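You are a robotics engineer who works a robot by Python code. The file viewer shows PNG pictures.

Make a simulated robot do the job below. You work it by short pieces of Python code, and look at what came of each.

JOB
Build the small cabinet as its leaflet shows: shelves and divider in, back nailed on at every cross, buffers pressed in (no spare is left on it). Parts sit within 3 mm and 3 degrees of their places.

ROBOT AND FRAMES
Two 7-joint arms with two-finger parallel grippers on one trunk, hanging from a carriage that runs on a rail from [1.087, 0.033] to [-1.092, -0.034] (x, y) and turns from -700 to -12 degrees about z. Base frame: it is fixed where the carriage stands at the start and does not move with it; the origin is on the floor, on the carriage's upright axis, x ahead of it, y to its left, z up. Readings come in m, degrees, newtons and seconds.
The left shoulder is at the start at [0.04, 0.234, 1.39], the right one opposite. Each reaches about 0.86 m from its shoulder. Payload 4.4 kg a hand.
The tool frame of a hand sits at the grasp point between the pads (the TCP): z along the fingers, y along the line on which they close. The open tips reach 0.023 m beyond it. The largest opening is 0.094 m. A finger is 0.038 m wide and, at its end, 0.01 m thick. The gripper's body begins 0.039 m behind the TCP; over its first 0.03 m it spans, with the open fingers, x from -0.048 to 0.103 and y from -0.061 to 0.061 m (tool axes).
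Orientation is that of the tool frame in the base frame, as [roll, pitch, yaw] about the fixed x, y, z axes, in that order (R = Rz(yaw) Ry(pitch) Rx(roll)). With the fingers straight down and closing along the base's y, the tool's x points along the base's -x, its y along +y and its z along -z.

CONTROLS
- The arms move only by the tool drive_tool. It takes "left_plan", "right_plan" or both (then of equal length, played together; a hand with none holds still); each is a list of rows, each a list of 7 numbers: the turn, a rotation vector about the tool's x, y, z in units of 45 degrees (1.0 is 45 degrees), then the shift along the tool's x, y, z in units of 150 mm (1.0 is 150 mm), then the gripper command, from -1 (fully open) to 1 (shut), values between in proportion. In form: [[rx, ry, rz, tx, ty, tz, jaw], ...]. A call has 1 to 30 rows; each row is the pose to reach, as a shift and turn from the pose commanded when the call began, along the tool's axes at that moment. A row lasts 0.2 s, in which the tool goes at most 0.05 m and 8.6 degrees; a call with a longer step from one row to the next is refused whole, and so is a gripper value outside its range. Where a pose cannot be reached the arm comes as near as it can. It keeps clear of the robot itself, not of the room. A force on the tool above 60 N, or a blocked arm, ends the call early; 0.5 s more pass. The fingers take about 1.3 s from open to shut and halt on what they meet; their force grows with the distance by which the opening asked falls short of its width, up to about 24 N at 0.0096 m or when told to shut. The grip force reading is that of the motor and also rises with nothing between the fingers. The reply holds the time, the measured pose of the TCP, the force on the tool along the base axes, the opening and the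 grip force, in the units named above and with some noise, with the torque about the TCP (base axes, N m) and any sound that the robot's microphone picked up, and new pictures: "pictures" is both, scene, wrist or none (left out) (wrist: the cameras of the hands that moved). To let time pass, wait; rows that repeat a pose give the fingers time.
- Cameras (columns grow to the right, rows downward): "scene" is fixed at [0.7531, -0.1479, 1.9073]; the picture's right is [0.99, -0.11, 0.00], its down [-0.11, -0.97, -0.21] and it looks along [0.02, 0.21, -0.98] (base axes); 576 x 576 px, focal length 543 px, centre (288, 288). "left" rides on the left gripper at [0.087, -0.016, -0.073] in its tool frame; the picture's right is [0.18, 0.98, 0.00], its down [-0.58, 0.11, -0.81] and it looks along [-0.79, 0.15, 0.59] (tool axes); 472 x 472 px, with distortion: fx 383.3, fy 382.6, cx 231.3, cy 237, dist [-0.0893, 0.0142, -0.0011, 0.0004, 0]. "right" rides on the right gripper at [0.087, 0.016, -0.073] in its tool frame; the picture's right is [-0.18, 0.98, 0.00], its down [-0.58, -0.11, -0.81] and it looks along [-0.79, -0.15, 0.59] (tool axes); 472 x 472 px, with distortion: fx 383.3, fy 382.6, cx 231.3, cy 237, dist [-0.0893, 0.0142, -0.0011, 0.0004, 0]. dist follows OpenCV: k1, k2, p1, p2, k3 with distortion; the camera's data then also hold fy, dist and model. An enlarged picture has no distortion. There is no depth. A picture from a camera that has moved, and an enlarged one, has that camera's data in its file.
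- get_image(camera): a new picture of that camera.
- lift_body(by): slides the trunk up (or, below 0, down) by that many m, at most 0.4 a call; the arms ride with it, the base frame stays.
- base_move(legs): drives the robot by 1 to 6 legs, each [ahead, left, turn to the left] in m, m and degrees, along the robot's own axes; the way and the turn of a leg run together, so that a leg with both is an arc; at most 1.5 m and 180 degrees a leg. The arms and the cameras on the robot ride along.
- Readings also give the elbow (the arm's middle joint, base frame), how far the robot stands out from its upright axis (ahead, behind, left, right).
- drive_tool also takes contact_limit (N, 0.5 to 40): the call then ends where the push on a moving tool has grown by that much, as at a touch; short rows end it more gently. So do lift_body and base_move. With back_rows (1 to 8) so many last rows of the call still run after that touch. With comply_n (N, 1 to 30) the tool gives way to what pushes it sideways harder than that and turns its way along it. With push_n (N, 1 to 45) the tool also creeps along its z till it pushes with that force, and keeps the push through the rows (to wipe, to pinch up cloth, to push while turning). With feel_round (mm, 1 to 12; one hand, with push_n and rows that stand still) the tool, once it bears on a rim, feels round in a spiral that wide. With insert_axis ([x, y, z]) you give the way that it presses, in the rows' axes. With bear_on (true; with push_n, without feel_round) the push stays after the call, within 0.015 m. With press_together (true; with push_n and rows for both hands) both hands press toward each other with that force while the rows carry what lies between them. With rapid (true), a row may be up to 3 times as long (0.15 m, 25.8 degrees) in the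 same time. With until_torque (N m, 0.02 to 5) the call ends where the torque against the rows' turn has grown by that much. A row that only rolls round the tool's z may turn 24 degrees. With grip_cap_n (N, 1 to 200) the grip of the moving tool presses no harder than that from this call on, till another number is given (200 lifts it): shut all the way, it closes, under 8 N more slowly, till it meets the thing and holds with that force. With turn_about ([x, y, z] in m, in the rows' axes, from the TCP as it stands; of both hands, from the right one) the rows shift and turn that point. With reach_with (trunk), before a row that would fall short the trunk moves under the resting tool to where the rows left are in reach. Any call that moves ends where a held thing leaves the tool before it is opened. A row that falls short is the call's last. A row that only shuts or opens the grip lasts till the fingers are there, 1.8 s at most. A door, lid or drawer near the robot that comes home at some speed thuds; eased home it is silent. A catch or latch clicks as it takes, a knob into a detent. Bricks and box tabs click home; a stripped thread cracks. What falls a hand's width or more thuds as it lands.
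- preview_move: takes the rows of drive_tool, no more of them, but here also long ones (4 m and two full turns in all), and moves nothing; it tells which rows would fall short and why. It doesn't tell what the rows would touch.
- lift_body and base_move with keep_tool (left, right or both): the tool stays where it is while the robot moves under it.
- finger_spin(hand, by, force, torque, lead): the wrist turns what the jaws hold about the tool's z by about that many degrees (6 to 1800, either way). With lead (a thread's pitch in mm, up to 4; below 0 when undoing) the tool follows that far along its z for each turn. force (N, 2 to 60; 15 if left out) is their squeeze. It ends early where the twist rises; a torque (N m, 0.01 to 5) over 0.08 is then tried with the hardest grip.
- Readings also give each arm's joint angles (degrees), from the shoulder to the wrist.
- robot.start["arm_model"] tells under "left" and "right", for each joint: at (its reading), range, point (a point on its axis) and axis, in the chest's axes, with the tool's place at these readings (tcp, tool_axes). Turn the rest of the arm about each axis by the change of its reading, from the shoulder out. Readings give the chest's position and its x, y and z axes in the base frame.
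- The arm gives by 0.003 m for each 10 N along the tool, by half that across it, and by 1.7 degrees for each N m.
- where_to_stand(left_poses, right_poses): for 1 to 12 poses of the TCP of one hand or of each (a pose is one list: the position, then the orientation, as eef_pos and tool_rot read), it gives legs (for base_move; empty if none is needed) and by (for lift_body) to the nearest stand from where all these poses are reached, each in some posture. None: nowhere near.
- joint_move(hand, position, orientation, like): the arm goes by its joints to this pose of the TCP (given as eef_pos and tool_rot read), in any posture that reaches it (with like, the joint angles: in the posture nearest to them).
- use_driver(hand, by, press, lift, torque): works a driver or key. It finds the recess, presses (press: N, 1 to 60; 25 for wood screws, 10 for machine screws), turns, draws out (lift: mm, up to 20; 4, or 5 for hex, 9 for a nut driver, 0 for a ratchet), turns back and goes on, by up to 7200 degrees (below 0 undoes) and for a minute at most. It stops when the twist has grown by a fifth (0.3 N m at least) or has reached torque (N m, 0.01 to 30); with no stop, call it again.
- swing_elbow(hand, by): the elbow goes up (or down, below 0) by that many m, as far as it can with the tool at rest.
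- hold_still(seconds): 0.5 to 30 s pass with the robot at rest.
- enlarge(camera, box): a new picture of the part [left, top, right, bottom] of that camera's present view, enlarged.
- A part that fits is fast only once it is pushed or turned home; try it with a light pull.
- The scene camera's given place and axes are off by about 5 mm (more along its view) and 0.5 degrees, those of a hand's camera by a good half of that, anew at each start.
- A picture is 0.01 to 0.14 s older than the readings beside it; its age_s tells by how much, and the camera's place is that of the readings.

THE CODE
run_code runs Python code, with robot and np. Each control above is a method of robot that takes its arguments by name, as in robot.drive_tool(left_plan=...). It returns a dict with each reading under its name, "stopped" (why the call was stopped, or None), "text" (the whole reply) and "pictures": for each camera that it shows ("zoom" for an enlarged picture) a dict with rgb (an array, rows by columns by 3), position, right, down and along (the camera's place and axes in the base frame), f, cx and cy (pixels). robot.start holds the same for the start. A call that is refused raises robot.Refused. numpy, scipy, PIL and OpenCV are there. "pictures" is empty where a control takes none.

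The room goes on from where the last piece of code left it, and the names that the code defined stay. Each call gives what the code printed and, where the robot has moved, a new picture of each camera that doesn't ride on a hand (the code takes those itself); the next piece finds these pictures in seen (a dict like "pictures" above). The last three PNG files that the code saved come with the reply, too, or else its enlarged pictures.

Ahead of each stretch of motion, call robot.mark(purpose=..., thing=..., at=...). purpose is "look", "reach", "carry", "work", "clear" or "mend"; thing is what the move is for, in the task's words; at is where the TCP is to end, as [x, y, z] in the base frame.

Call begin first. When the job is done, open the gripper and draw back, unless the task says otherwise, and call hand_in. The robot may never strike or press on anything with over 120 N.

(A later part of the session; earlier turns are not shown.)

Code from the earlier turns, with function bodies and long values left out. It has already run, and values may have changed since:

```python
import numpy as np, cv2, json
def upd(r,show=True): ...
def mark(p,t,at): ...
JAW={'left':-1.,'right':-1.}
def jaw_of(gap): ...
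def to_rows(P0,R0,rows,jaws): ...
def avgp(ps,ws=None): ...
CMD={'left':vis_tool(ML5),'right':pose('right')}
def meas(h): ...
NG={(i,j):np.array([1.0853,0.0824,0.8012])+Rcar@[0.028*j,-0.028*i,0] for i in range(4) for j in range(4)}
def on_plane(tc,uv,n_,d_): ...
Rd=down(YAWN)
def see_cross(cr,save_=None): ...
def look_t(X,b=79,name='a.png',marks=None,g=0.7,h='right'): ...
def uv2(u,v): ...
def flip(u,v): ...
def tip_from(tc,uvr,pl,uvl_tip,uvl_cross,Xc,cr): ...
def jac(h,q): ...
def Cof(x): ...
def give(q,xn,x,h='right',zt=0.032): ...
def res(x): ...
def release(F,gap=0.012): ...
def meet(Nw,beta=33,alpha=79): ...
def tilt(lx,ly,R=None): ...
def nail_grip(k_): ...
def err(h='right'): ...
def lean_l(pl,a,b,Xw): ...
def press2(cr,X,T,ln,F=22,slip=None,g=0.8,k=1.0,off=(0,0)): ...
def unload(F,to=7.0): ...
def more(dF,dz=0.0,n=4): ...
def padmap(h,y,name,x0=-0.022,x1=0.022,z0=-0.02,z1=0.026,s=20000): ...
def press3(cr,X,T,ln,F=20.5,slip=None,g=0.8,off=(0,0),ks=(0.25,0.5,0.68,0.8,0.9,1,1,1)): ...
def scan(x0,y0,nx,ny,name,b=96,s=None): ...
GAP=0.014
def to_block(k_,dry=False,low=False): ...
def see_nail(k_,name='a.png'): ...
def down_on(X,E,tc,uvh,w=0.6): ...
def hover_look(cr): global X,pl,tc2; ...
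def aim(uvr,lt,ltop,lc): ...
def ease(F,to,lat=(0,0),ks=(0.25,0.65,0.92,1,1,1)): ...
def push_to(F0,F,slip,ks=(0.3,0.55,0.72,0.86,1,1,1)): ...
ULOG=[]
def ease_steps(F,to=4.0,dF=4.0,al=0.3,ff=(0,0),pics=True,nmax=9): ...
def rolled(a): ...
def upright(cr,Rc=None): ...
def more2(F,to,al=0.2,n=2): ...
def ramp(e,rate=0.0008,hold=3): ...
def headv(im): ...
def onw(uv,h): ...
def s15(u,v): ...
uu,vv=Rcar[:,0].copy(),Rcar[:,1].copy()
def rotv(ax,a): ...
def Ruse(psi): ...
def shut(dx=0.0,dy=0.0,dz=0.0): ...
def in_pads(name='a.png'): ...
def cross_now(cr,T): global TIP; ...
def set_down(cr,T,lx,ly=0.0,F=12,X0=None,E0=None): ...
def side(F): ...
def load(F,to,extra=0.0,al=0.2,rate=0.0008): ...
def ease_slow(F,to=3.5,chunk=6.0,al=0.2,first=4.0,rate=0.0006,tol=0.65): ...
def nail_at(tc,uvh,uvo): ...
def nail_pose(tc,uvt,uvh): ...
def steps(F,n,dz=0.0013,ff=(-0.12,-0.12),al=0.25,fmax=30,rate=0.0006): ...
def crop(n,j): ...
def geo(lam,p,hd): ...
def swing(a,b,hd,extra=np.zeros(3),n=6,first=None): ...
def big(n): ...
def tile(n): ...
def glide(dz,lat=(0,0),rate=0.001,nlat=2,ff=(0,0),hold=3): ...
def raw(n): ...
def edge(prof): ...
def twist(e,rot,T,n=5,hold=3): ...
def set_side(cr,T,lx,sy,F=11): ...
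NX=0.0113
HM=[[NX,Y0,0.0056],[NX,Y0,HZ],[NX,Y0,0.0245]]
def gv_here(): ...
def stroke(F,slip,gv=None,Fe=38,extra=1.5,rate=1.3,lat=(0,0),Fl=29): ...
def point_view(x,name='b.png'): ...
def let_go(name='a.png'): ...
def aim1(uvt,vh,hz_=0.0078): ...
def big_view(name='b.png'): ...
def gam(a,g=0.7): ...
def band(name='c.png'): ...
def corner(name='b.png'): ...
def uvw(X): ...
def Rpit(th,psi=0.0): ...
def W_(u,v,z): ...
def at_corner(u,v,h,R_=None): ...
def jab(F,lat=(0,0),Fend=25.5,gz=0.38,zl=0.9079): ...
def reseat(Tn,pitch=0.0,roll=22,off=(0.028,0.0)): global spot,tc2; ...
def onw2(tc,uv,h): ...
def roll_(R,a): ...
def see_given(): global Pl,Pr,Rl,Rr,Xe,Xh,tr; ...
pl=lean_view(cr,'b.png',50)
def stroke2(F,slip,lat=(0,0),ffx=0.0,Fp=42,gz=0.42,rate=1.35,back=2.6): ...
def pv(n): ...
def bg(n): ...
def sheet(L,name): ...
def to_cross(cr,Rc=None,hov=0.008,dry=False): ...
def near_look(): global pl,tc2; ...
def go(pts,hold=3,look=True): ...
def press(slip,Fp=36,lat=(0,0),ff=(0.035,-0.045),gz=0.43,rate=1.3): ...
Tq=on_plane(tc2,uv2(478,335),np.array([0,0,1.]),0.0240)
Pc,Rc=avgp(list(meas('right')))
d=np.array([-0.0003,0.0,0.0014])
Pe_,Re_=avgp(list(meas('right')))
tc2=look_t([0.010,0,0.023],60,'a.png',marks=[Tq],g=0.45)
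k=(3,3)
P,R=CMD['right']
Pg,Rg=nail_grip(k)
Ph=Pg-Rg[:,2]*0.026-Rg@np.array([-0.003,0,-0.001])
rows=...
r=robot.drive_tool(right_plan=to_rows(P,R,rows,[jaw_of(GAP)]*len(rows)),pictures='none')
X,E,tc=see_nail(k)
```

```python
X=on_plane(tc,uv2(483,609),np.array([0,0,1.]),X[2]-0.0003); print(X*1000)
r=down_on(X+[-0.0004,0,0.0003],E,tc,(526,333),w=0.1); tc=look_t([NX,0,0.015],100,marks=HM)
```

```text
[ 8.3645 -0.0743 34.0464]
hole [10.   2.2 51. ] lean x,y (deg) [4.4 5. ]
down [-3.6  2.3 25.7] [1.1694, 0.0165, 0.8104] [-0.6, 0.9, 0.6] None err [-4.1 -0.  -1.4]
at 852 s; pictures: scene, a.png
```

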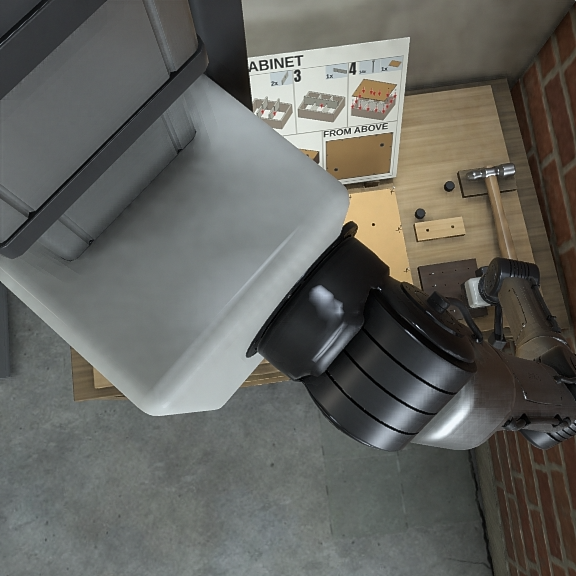

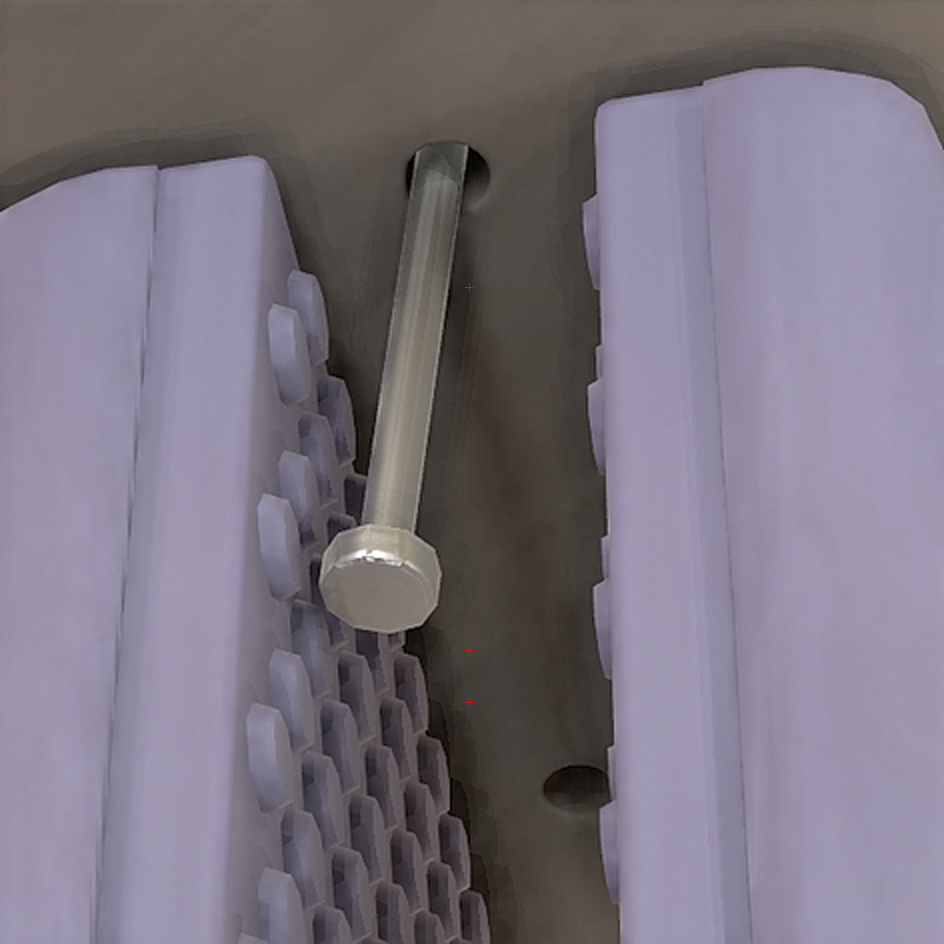

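```python
nail_at(tc,(380,594),(447,176))
r=shut(1.0,0,0.2); assert r['right_finger_gap']>0.0015
tcp_=look_t([NX,0,0.015],100,marks=HM); print(np.mean([x[0] for x in meas('right')],0)[2]-NG[k][2])
```

```text
z 8.6 head [13.3 -2.4  8.6] hole [15.2 -0.1 25.3]
z 7.8 head [14.  -2.3  7.8] hole [15.7 -0.  24.5]
z 8.5 head [13.3 -2.4  8.5] hole [15.2 -0.1 25.2]
shut 0.0023 24.0 [-0.2, -0.6, 0.4]
0.008681926995985245
at 853 s; pictures: scene, a.png
```

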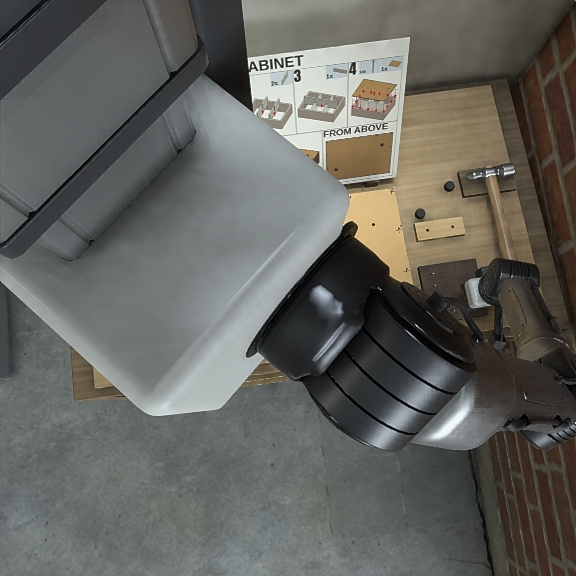

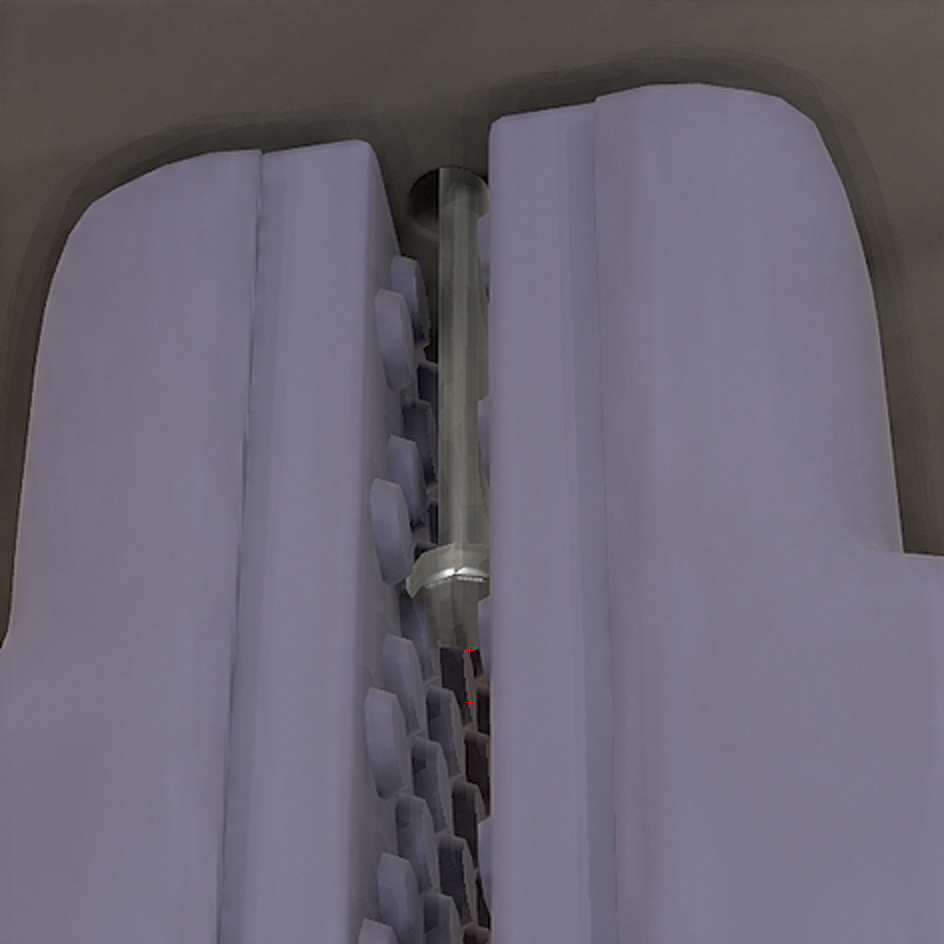

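```python
RP=rotv(uu,-1.5)@Rd; TIP=np.array([0.0148,0.0003,0.0345]); cr=(-0.1725,0.1225)
r=to_cross(cr); hover_look(cr)
```

```text
sim 25 rows q [ 18.  -5. -90.  82.  19. -88.  40.] elb [ 0.87  -0.001  1.138] err 0.0 0.0 margin 18.0 j 2 {}
None 0.0023 [-0.6, -1.1, 0.2] err [-1.   2.9 -0.9]
cross in tool [13.7 -0.8 44.3] expected [14.   1.8 44.3] score 0.79
at 859 s; pictures: scene, b.png, a.png
```

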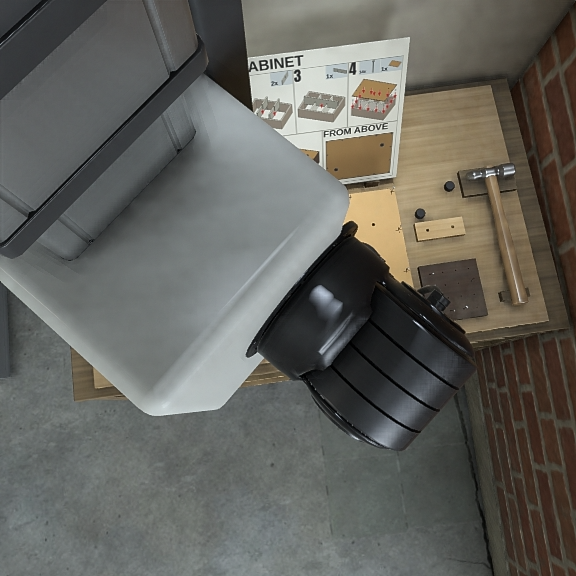

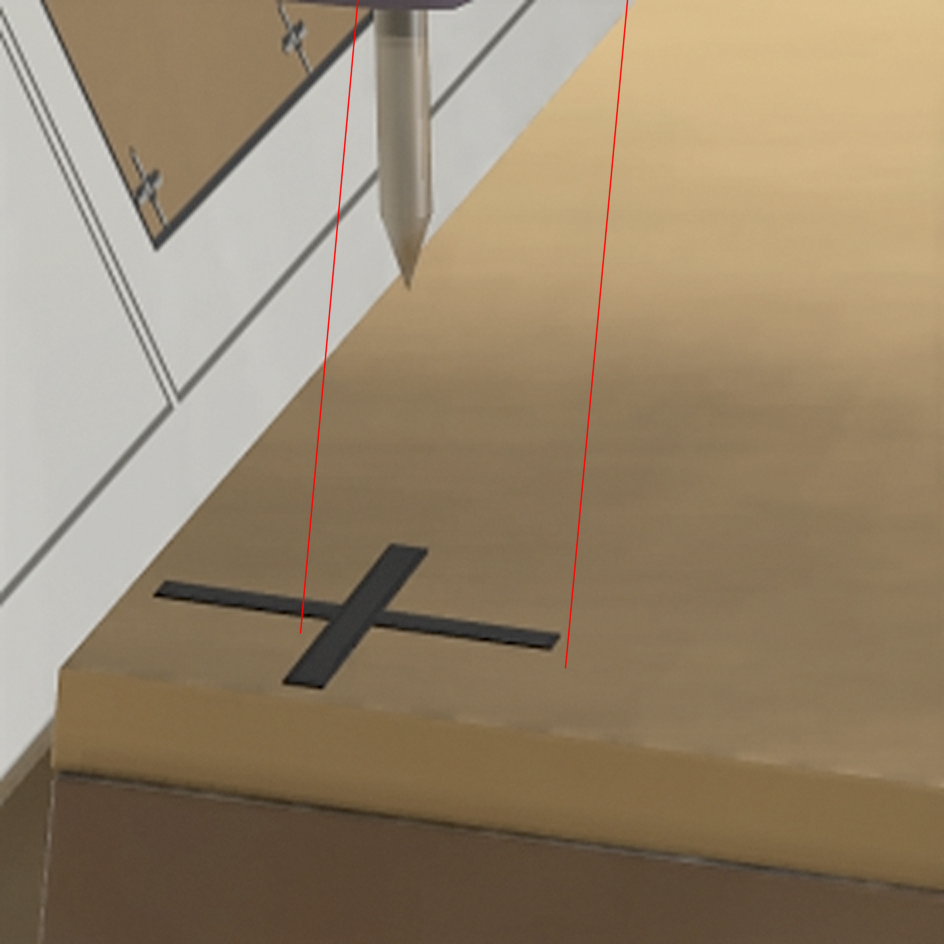

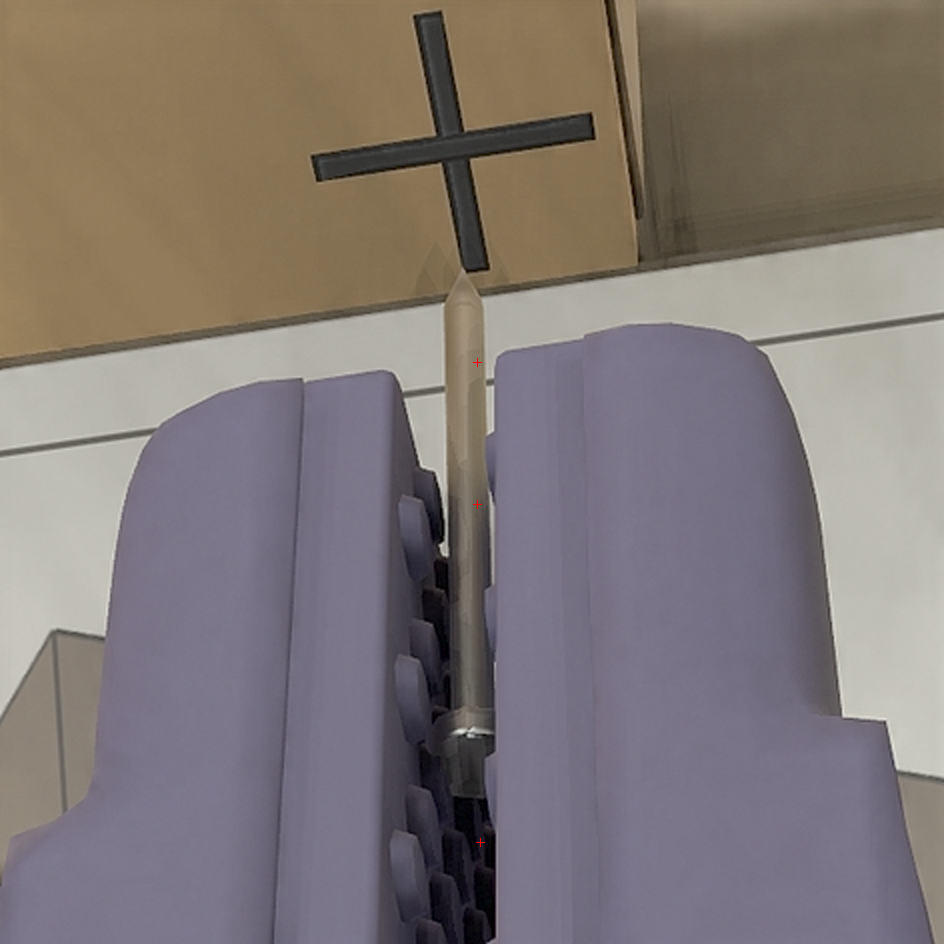

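```python
import inspect, linecache
ks=sorted([int(k[4:]) for k in linecache.cache if k.startswith('code') and k[4:].isdigit()])
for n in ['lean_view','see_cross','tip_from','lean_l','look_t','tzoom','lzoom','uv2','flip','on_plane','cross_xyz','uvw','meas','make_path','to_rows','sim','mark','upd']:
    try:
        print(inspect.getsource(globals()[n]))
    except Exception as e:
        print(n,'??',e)
import re
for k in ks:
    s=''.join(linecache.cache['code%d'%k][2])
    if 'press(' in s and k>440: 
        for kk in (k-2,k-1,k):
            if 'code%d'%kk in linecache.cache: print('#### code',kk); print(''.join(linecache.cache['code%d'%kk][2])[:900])
hover_look(cr)
```

```text
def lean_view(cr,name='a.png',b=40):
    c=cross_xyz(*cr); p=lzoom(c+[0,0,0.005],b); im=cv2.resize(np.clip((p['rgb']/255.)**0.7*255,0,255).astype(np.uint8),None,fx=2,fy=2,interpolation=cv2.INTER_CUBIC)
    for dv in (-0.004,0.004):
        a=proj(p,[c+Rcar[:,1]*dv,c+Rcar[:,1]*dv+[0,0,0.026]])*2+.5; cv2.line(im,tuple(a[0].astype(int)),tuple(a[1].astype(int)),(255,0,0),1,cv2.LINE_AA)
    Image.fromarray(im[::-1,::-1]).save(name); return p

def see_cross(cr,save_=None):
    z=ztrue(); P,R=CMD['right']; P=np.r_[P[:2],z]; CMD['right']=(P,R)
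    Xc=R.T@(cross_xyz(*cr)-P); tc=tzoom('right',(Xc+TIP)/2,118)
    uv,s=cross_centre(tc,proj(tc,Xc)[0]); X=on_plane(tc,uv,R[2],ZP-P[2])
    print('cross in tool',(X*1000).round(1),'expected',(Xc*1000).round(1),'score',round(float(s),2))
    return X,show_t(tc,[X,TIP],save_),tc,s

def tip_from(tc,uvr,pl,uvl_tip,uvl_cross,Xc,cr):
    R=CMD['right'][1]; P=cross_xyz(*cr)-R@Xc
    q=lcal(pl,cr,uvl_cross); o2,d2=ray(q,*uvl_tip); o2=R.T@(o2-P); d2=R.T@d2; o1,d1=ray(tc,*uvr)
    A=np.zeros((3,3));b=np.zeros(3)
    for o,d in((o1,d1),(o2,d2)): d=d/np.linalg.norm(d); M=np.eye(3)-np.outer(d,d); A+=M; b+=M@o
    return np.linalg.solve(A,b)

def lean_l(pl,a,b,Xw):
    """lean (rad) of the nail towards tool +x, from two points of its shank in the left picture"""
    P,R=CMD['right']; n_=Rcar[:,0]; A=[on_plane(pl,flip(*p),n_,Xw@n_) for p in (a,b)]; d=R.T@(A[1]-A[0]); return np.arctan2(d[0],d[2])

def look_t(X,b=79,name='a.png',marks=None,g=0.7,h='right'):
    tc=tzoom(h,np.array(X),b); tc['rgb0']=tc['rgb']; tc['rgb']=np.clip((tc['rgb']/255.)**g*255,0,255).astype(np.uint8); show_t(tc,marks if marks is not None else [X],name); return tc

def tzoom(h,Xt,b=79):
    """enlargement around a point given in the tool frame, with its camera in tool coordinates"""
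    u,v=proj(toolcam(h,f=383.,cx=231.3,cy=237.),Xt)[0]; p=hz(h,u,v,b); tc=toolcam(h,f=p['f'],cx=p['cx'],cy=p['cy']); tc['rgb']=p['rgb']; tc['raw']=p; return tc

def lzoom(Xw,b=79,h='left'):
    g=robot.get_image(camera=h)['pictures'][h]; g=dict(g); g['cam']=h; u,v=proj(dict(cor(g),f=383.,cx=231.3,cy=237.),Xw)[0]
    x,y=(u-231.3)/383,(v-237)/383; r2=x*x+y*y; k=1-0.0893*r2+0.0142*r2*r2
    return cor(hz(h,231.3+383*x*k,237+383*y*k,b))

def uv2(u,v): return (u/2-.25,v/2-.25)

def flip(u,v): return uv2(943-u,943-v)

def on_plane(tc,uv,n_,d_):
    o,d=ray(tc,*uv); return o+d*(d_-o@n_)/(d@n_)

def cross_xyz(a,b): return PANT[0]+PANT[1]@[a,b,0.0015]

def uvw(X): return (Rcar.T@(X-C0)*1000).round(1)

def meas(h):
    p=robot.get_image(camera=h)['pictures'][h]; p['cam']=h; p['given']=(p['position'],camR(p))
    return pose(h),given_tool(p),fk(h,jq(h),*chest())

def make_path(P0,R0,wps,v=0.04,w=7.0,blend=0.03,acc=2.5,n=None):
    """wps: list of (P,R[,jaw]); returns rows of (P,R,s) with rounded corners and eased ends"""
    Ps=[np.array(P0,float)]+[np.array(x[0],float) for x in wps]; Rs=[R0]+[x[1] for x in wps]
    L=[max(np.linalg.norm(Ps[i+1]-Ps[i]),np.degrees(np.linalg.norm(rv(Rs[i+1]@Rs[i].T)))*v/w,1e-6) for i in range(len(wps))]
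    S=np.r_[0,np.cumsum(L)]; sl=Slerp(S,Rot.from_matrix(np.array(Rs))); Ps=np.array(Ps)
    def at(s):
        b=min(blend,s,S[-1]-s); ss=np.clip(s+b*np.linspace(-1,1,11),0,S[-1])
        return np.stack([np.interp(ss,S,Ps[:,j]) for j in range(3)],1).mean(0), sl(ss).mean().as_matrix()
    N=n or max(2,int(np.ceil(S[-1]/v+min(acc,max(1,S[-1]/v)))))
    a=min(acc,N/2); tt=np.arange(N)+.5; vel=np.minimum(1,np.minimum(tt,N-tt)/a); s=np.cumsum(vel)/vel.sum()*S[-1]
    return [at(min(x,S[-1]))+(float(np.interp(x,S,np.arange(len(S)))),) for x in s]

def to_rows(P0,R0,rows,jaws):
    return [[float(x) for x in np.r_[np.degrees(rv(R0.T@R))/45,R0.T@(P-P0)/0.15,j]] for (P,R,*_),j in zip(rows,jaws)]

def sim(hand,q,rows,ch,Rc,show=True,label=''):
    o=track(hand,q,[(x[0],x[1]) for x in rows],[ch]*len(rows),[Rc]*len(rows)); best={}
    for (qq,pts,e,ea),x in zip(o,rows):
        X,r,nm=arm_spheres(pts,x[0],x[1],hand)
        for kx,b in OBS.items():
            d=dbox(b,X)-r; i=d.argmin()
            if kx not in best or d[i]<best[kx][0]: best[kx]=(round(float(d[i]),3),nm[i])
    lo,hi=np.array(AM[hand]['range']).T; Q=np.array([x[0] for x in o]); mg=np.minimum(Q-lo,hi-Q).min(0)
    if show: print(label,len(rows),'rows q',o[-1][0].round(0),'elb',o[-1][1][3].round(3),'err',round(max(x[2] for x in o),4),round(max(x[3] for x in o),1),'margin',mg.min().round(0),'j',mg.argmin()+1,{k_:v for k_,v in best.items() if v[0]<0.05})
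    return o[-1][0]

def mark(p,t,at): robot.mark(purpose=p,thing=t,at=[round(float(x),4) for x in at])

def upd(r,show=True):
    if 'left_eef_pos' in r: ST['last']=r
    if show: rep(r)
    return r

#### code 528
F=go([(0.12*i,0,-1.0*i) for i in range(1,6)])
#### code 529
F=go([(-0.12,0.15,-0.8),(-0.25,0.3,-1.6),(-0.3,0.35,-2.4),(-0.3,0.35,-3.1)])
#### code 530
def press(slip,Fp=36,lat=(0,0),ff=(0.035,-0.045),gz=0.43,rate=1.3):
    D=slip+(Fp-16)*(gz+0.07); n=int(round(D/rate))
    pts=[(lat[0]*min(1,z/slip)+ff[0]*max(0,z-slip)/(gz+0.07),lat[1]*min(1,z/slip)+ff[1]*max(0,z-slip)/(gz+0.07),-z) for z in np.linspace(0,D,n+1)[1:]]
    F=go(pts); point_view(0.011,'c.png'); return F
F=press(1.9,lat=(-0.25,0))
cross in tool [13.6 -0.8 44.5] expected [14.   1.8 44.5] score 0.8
at 859 s; pictures: b.png, a.png
```

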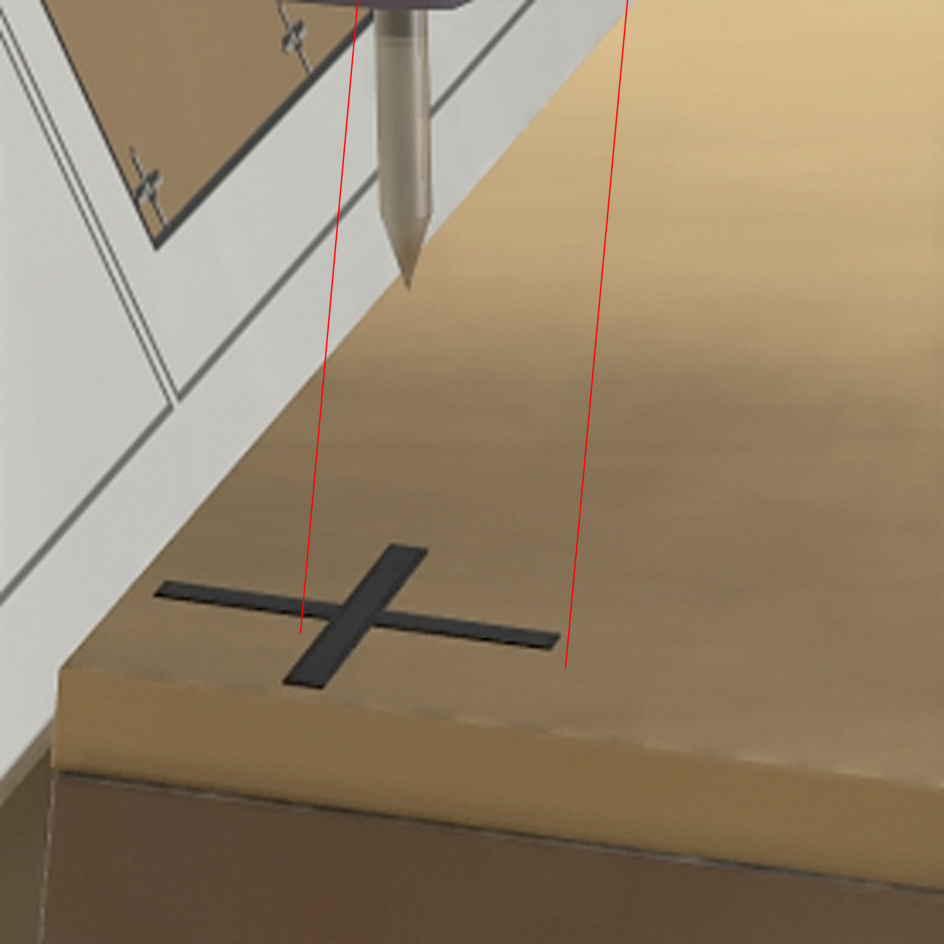

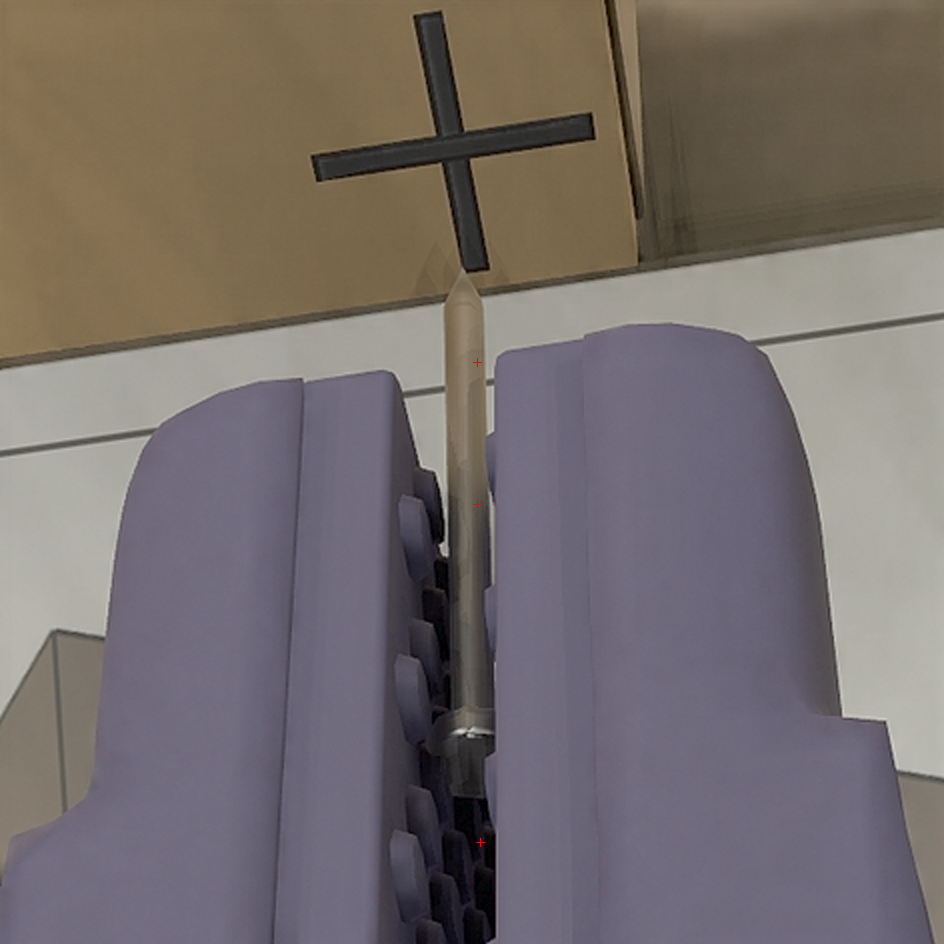

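```python
T_,lx=aim((464,271),(408,291),(401,10),(357,614))
print((X-T_)*1000, CMD['right'][1]@(X-T_)*1000, (err()*1000).round(1))
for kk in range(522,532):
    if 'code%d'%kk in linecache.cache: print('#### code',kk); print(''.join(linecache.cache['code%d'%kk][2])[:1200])
for x in ULOG[-12:]: print(x)
```

```text
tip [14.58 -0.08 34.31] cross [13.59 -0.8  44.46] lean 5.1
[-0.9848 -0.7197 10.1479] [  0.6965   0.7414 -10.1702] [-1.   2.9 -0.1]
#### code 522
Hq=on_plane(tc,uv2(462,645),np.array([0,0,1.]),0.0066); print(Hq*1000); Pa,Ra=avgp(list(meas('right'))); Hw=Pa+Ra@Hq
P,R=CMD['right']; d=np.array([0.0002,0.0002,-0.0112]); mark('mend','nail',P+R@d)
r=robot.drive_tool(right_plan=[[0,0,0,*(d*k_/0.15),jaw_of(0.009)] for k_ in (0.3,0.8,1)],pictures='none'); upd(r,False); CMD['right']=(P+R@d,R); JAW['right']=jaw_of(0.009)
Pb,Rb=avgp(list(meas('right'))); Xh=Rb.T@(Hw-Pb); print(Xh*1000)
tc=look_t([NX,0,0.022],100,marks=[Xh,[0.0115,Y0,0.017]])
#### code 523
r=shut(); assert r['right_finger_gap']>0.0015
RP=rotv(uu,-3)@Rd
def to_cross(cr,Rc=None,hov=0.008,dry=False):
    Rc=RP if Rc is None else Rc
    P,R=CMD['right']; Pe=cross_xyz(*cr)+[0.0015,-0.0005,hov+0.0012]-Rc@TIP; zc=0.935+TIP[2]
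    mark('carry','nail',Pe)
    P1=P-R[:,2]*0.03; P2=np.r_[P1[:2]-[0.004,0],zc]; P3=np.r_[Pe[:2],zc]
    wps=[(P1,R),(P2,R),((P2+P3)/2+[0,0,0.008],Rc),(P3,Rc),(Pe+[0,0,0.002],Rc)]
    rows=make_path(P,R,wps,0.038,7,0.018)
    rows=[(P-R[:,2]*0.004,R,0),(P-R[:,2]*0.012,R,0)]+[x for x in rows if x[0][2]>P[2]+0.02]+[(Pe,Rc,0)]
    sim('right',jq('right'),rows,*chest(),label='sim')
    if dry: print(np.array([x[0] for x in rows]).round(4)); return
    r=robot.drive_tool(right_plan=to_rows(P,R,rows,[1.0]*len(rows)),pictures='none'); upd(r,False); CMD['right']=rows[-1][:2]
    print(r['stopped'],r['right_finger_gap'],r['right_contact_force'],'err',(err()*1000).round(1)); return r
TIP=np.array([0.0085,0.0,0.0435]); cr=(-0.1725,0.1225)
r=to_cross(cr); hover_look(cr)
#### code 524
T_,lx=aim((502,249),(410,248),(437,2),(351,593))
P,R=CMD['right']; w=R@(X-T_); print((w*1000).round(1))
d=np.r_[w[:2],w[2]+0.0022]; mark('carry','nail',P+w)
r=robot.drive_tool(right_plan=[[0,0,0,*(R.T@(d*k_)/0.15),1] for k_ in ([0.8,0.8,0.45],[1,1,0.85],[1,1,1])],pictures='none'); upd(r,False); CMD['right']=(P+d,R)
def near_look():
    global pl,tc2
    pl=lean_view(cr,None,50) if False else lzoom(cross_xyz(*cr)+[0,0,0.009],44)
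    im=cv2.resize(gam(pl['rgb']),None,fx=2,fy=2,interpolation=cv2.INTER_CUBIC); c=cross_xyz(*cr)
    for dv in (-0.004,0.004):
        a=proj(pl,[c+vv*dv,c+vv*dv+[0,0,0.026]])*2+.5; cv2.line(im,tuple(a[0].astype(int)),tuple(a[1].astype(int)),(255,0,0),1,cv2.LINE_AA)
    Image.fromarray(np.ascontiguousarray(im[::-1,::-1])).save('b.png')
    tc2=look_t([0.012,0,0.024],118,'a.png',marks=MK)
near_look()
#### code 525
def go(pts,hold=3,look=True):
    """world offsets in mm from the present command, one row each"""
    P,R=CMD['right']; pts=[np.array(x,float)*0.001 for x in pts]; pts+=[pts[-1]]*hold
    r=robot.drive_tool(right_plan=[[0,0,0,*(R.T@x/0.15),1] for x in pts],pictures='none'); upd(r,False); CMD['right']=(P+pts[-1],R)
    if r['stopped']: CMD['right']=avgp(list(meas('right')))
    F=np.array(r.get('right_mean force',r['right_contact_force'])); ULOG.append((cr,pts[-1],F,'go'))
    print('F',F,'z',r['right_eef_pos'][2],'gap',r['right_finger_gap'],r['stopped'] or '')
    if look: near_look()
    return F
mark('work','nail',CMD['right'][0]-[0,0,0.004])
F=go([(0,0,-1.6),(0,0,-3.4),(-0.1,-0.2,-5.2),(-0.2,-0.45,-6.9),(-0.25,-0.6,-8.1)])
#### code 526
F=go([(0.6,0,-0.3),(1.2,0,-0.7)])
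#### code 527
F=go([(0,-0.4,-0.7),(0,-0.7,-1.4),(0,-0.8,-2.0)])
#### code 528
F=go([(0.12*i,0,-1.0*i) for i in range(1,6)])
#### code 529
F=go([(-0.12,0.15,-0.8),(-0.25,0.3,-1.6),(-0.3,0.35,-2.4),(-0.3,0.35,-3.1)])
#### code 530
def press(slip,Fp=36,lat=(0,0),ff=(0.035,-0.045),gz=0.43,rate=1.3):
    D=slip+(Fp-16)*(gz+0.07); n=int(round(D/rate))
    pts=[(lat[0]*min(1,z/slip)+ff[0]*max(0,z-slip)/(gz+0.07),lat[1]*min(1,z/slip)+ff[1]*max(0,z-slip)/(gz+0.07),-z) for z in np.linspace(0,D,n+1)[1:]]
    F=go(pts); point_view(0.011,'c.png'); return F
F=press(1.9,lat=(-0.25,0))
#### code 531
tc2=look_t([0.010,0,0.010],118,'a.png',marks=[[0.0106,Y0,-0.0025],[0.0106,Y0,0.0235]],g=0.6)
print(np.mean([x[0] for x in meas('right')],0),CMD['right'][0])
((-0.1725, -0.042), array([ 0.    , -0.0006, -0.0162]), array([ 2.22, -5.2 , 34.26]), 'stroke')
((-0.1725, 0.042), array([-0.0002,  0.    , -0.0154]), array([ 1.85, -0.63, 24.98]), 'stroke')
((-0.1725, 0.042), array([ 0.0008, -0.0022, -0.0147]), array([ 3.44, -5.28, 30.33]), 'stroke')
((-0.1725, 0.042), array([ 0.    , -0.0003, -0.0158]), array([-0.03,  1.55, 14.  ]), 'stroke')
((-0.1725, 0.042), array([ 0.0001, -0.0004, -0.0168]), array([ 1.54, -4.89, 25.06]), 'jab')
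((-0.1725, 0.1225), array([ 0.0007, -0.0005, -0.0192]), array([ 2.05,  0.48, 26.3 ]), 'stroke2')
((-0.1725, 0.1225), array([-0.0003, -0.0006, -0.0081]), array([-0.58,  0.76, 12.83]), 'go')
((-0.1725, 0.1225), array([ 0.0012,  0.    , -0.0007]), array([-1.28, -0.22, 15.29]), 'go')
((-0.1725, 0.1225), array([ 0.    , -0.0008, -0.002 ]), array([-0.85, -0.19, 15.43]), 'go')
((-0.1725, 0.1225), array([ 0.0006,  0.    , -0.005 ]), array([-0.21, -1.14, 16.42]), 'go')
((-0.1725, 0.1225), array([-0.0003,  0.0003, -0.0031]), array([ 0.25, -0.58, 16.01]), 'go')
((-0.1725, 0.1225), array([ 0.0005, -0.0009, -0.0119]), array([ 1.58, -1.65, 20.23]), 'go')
at 859 s; pictures: none, as the robot has not moved
```

```python
P,R=CMD['right']; w=R@(X-T_); print((w*1000).round(1))
d=np.r_[w[:2],w[2]+0.0020]; mark('carry','nail',P+w)
r=robot.drive_tool(right_plan=[[0,0,0,*(R.T@(d*k_)/0.15),1] for k_ in ([0.8,0.8,0.45],[1,1,0.85],[1,1,1])],pictures='none'); upd(r,False); CMD['right']=(P+d,R)
near_look(); print((err()*1000).round(1))
```

```text
[  0.7   0.7 -10.2]
[-1.2  0.   0.5]
at 860 s; pictures: scene, b.png, a.png
```

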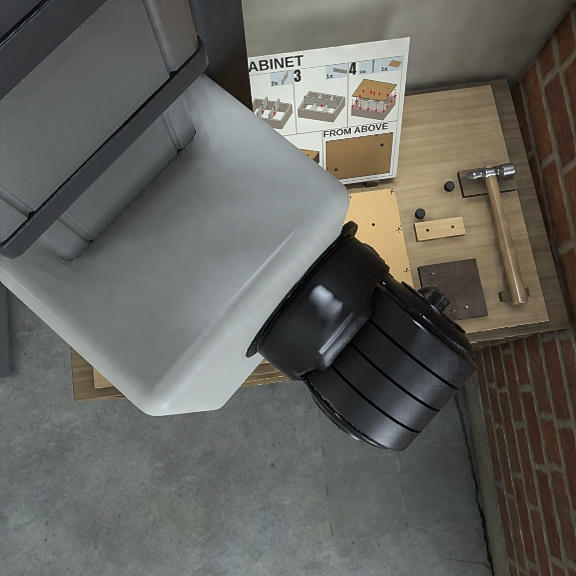

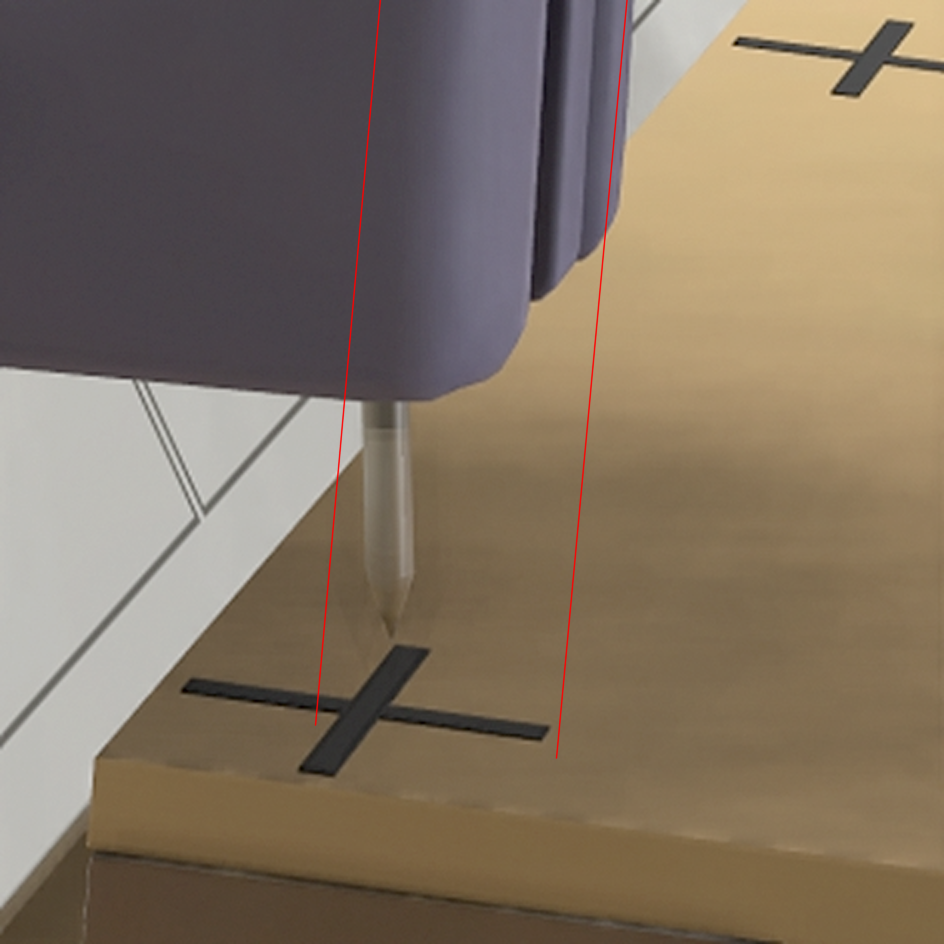

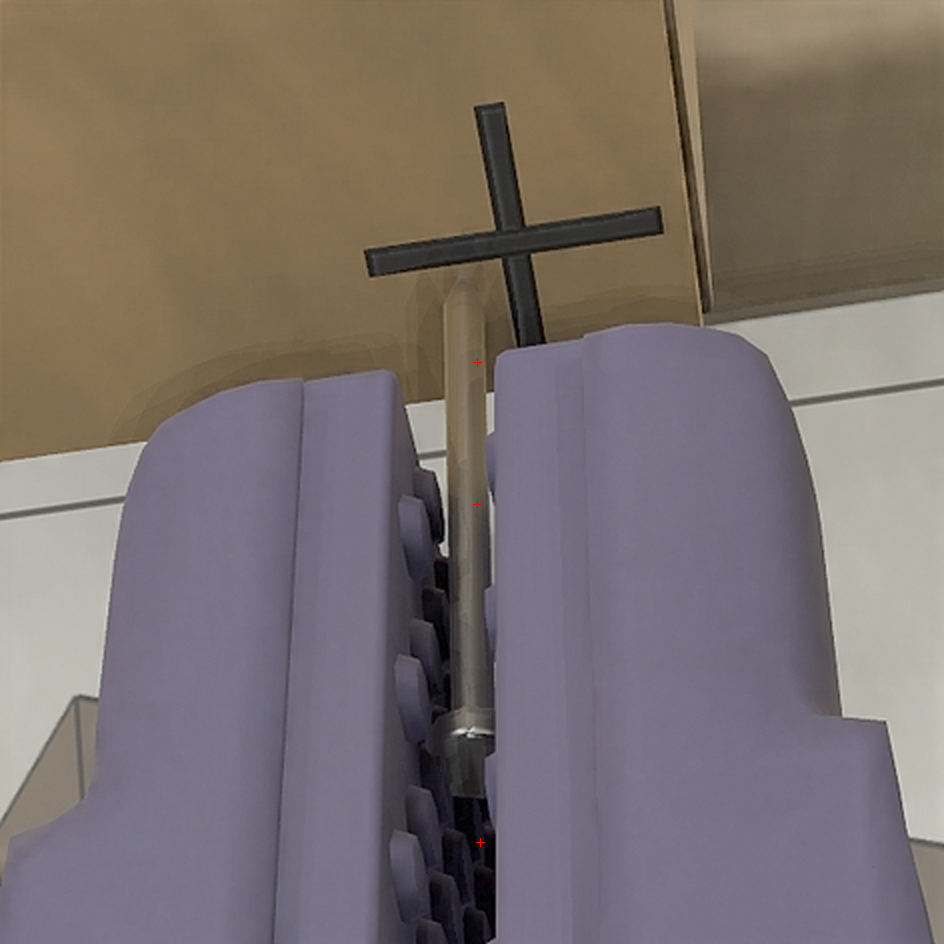

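```python
X,im,tc,s=see_cross(cr,None)
print(X*1000)
T2=tip_from(tc2,uv2(464,271),pl,flip(391,640),flip(366,710),X,cr); print(T2*1000, CMD['right'][1]@(X-T2)*1000)
```

```text
cross in tool [14.4  1.9 35.9] expected [14.9  2.5 35.9] score 0.81
[14.3714  1.8731 35.8847]
[14.5891 -0.0727 34.1863] [-1.9503  0.1111 -1.7035]
at 860 s; pictures: 3129_zoom.png
```

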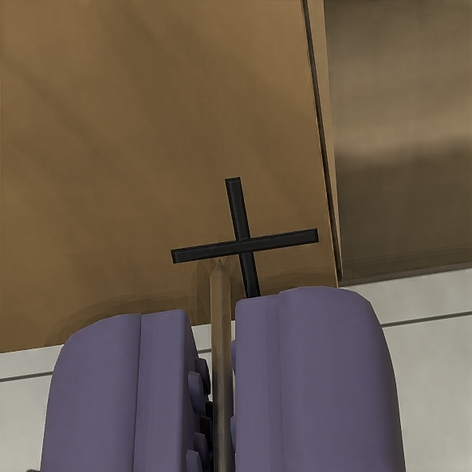

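```python
F=go([(-0.7,0.0,-0.4),(-0.8,0.0,-0.8)],hold=1)
print((err()*1000).round(1))
```

```text
F [-0.2 -0.2 -0.5] z 0.9192 gap 0.0023 
[-0.6  0.6 -0.1]
at 860 s; pictures: scene, b.png, a.png
```

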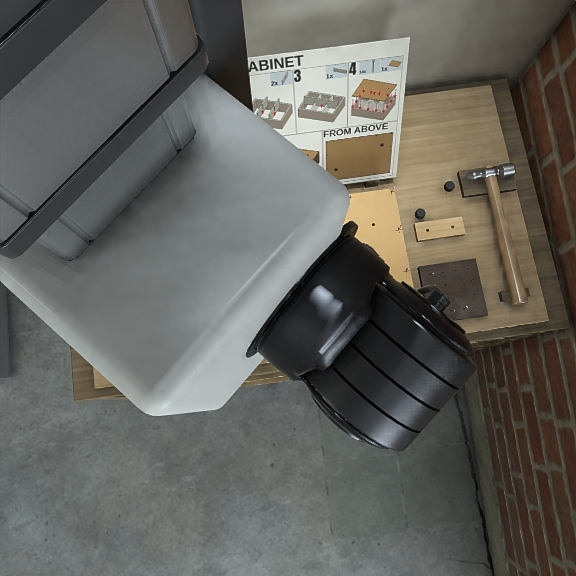

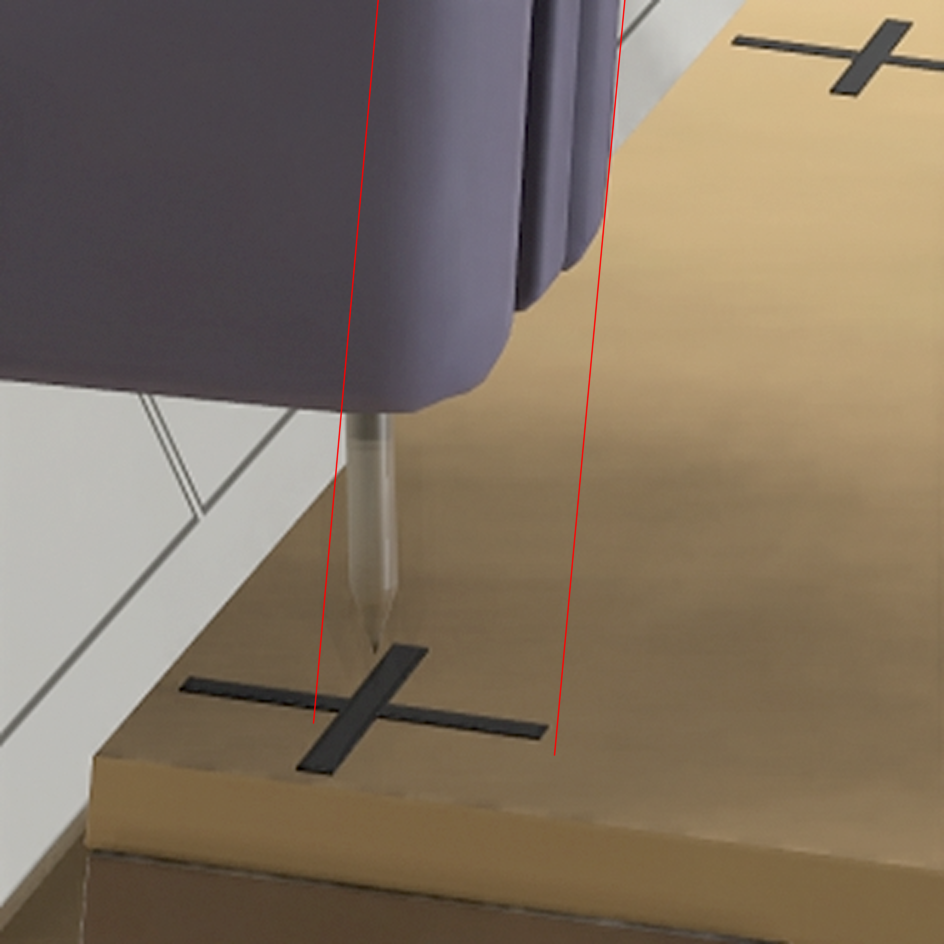

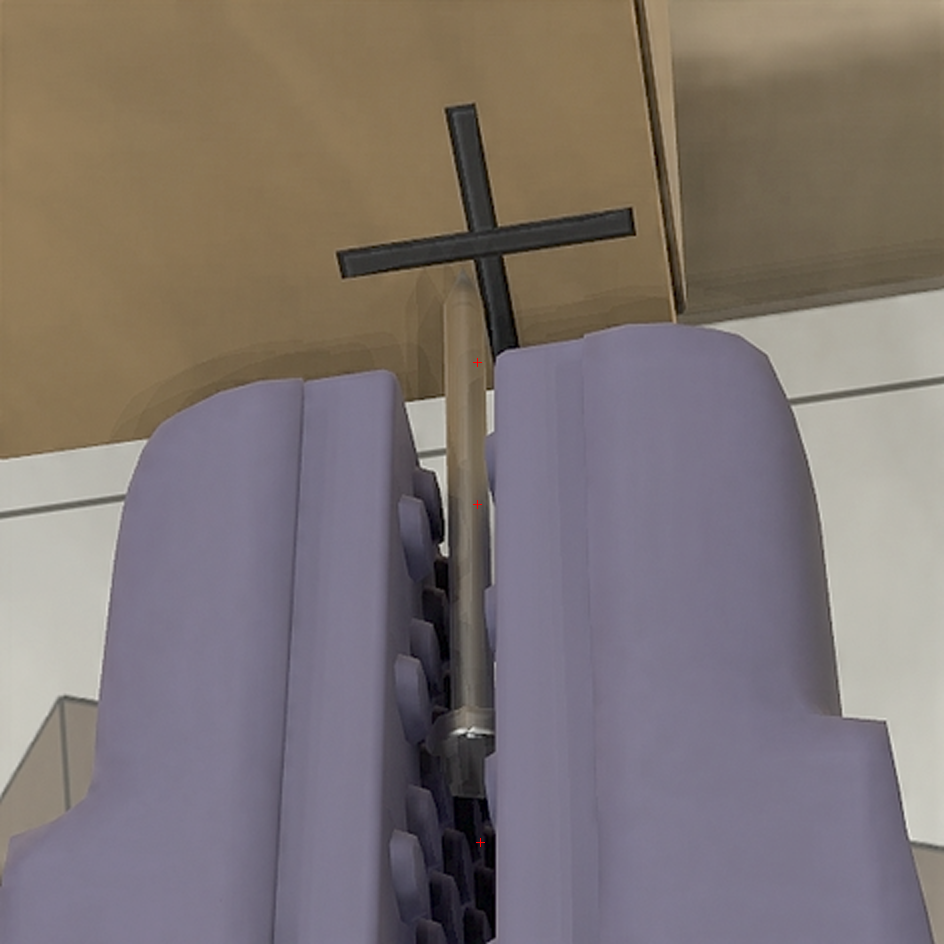

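```python
mark('work','nail',CMD['right'][0]-[0,0,0.004])
F=go([(0,0,-1.6),(0,0,-3.3),(0.1,-0.4,-4.8),(0.2,-1.1,-6.0),(0.3,-1.8,-6.8),(0.3,-2.2,-7.1)])
```

```text
F [ 2.1   1.65 14.63] z 0.9179 gap 0.0023
at 862 s; pictures: scene, b.png, a.png
```

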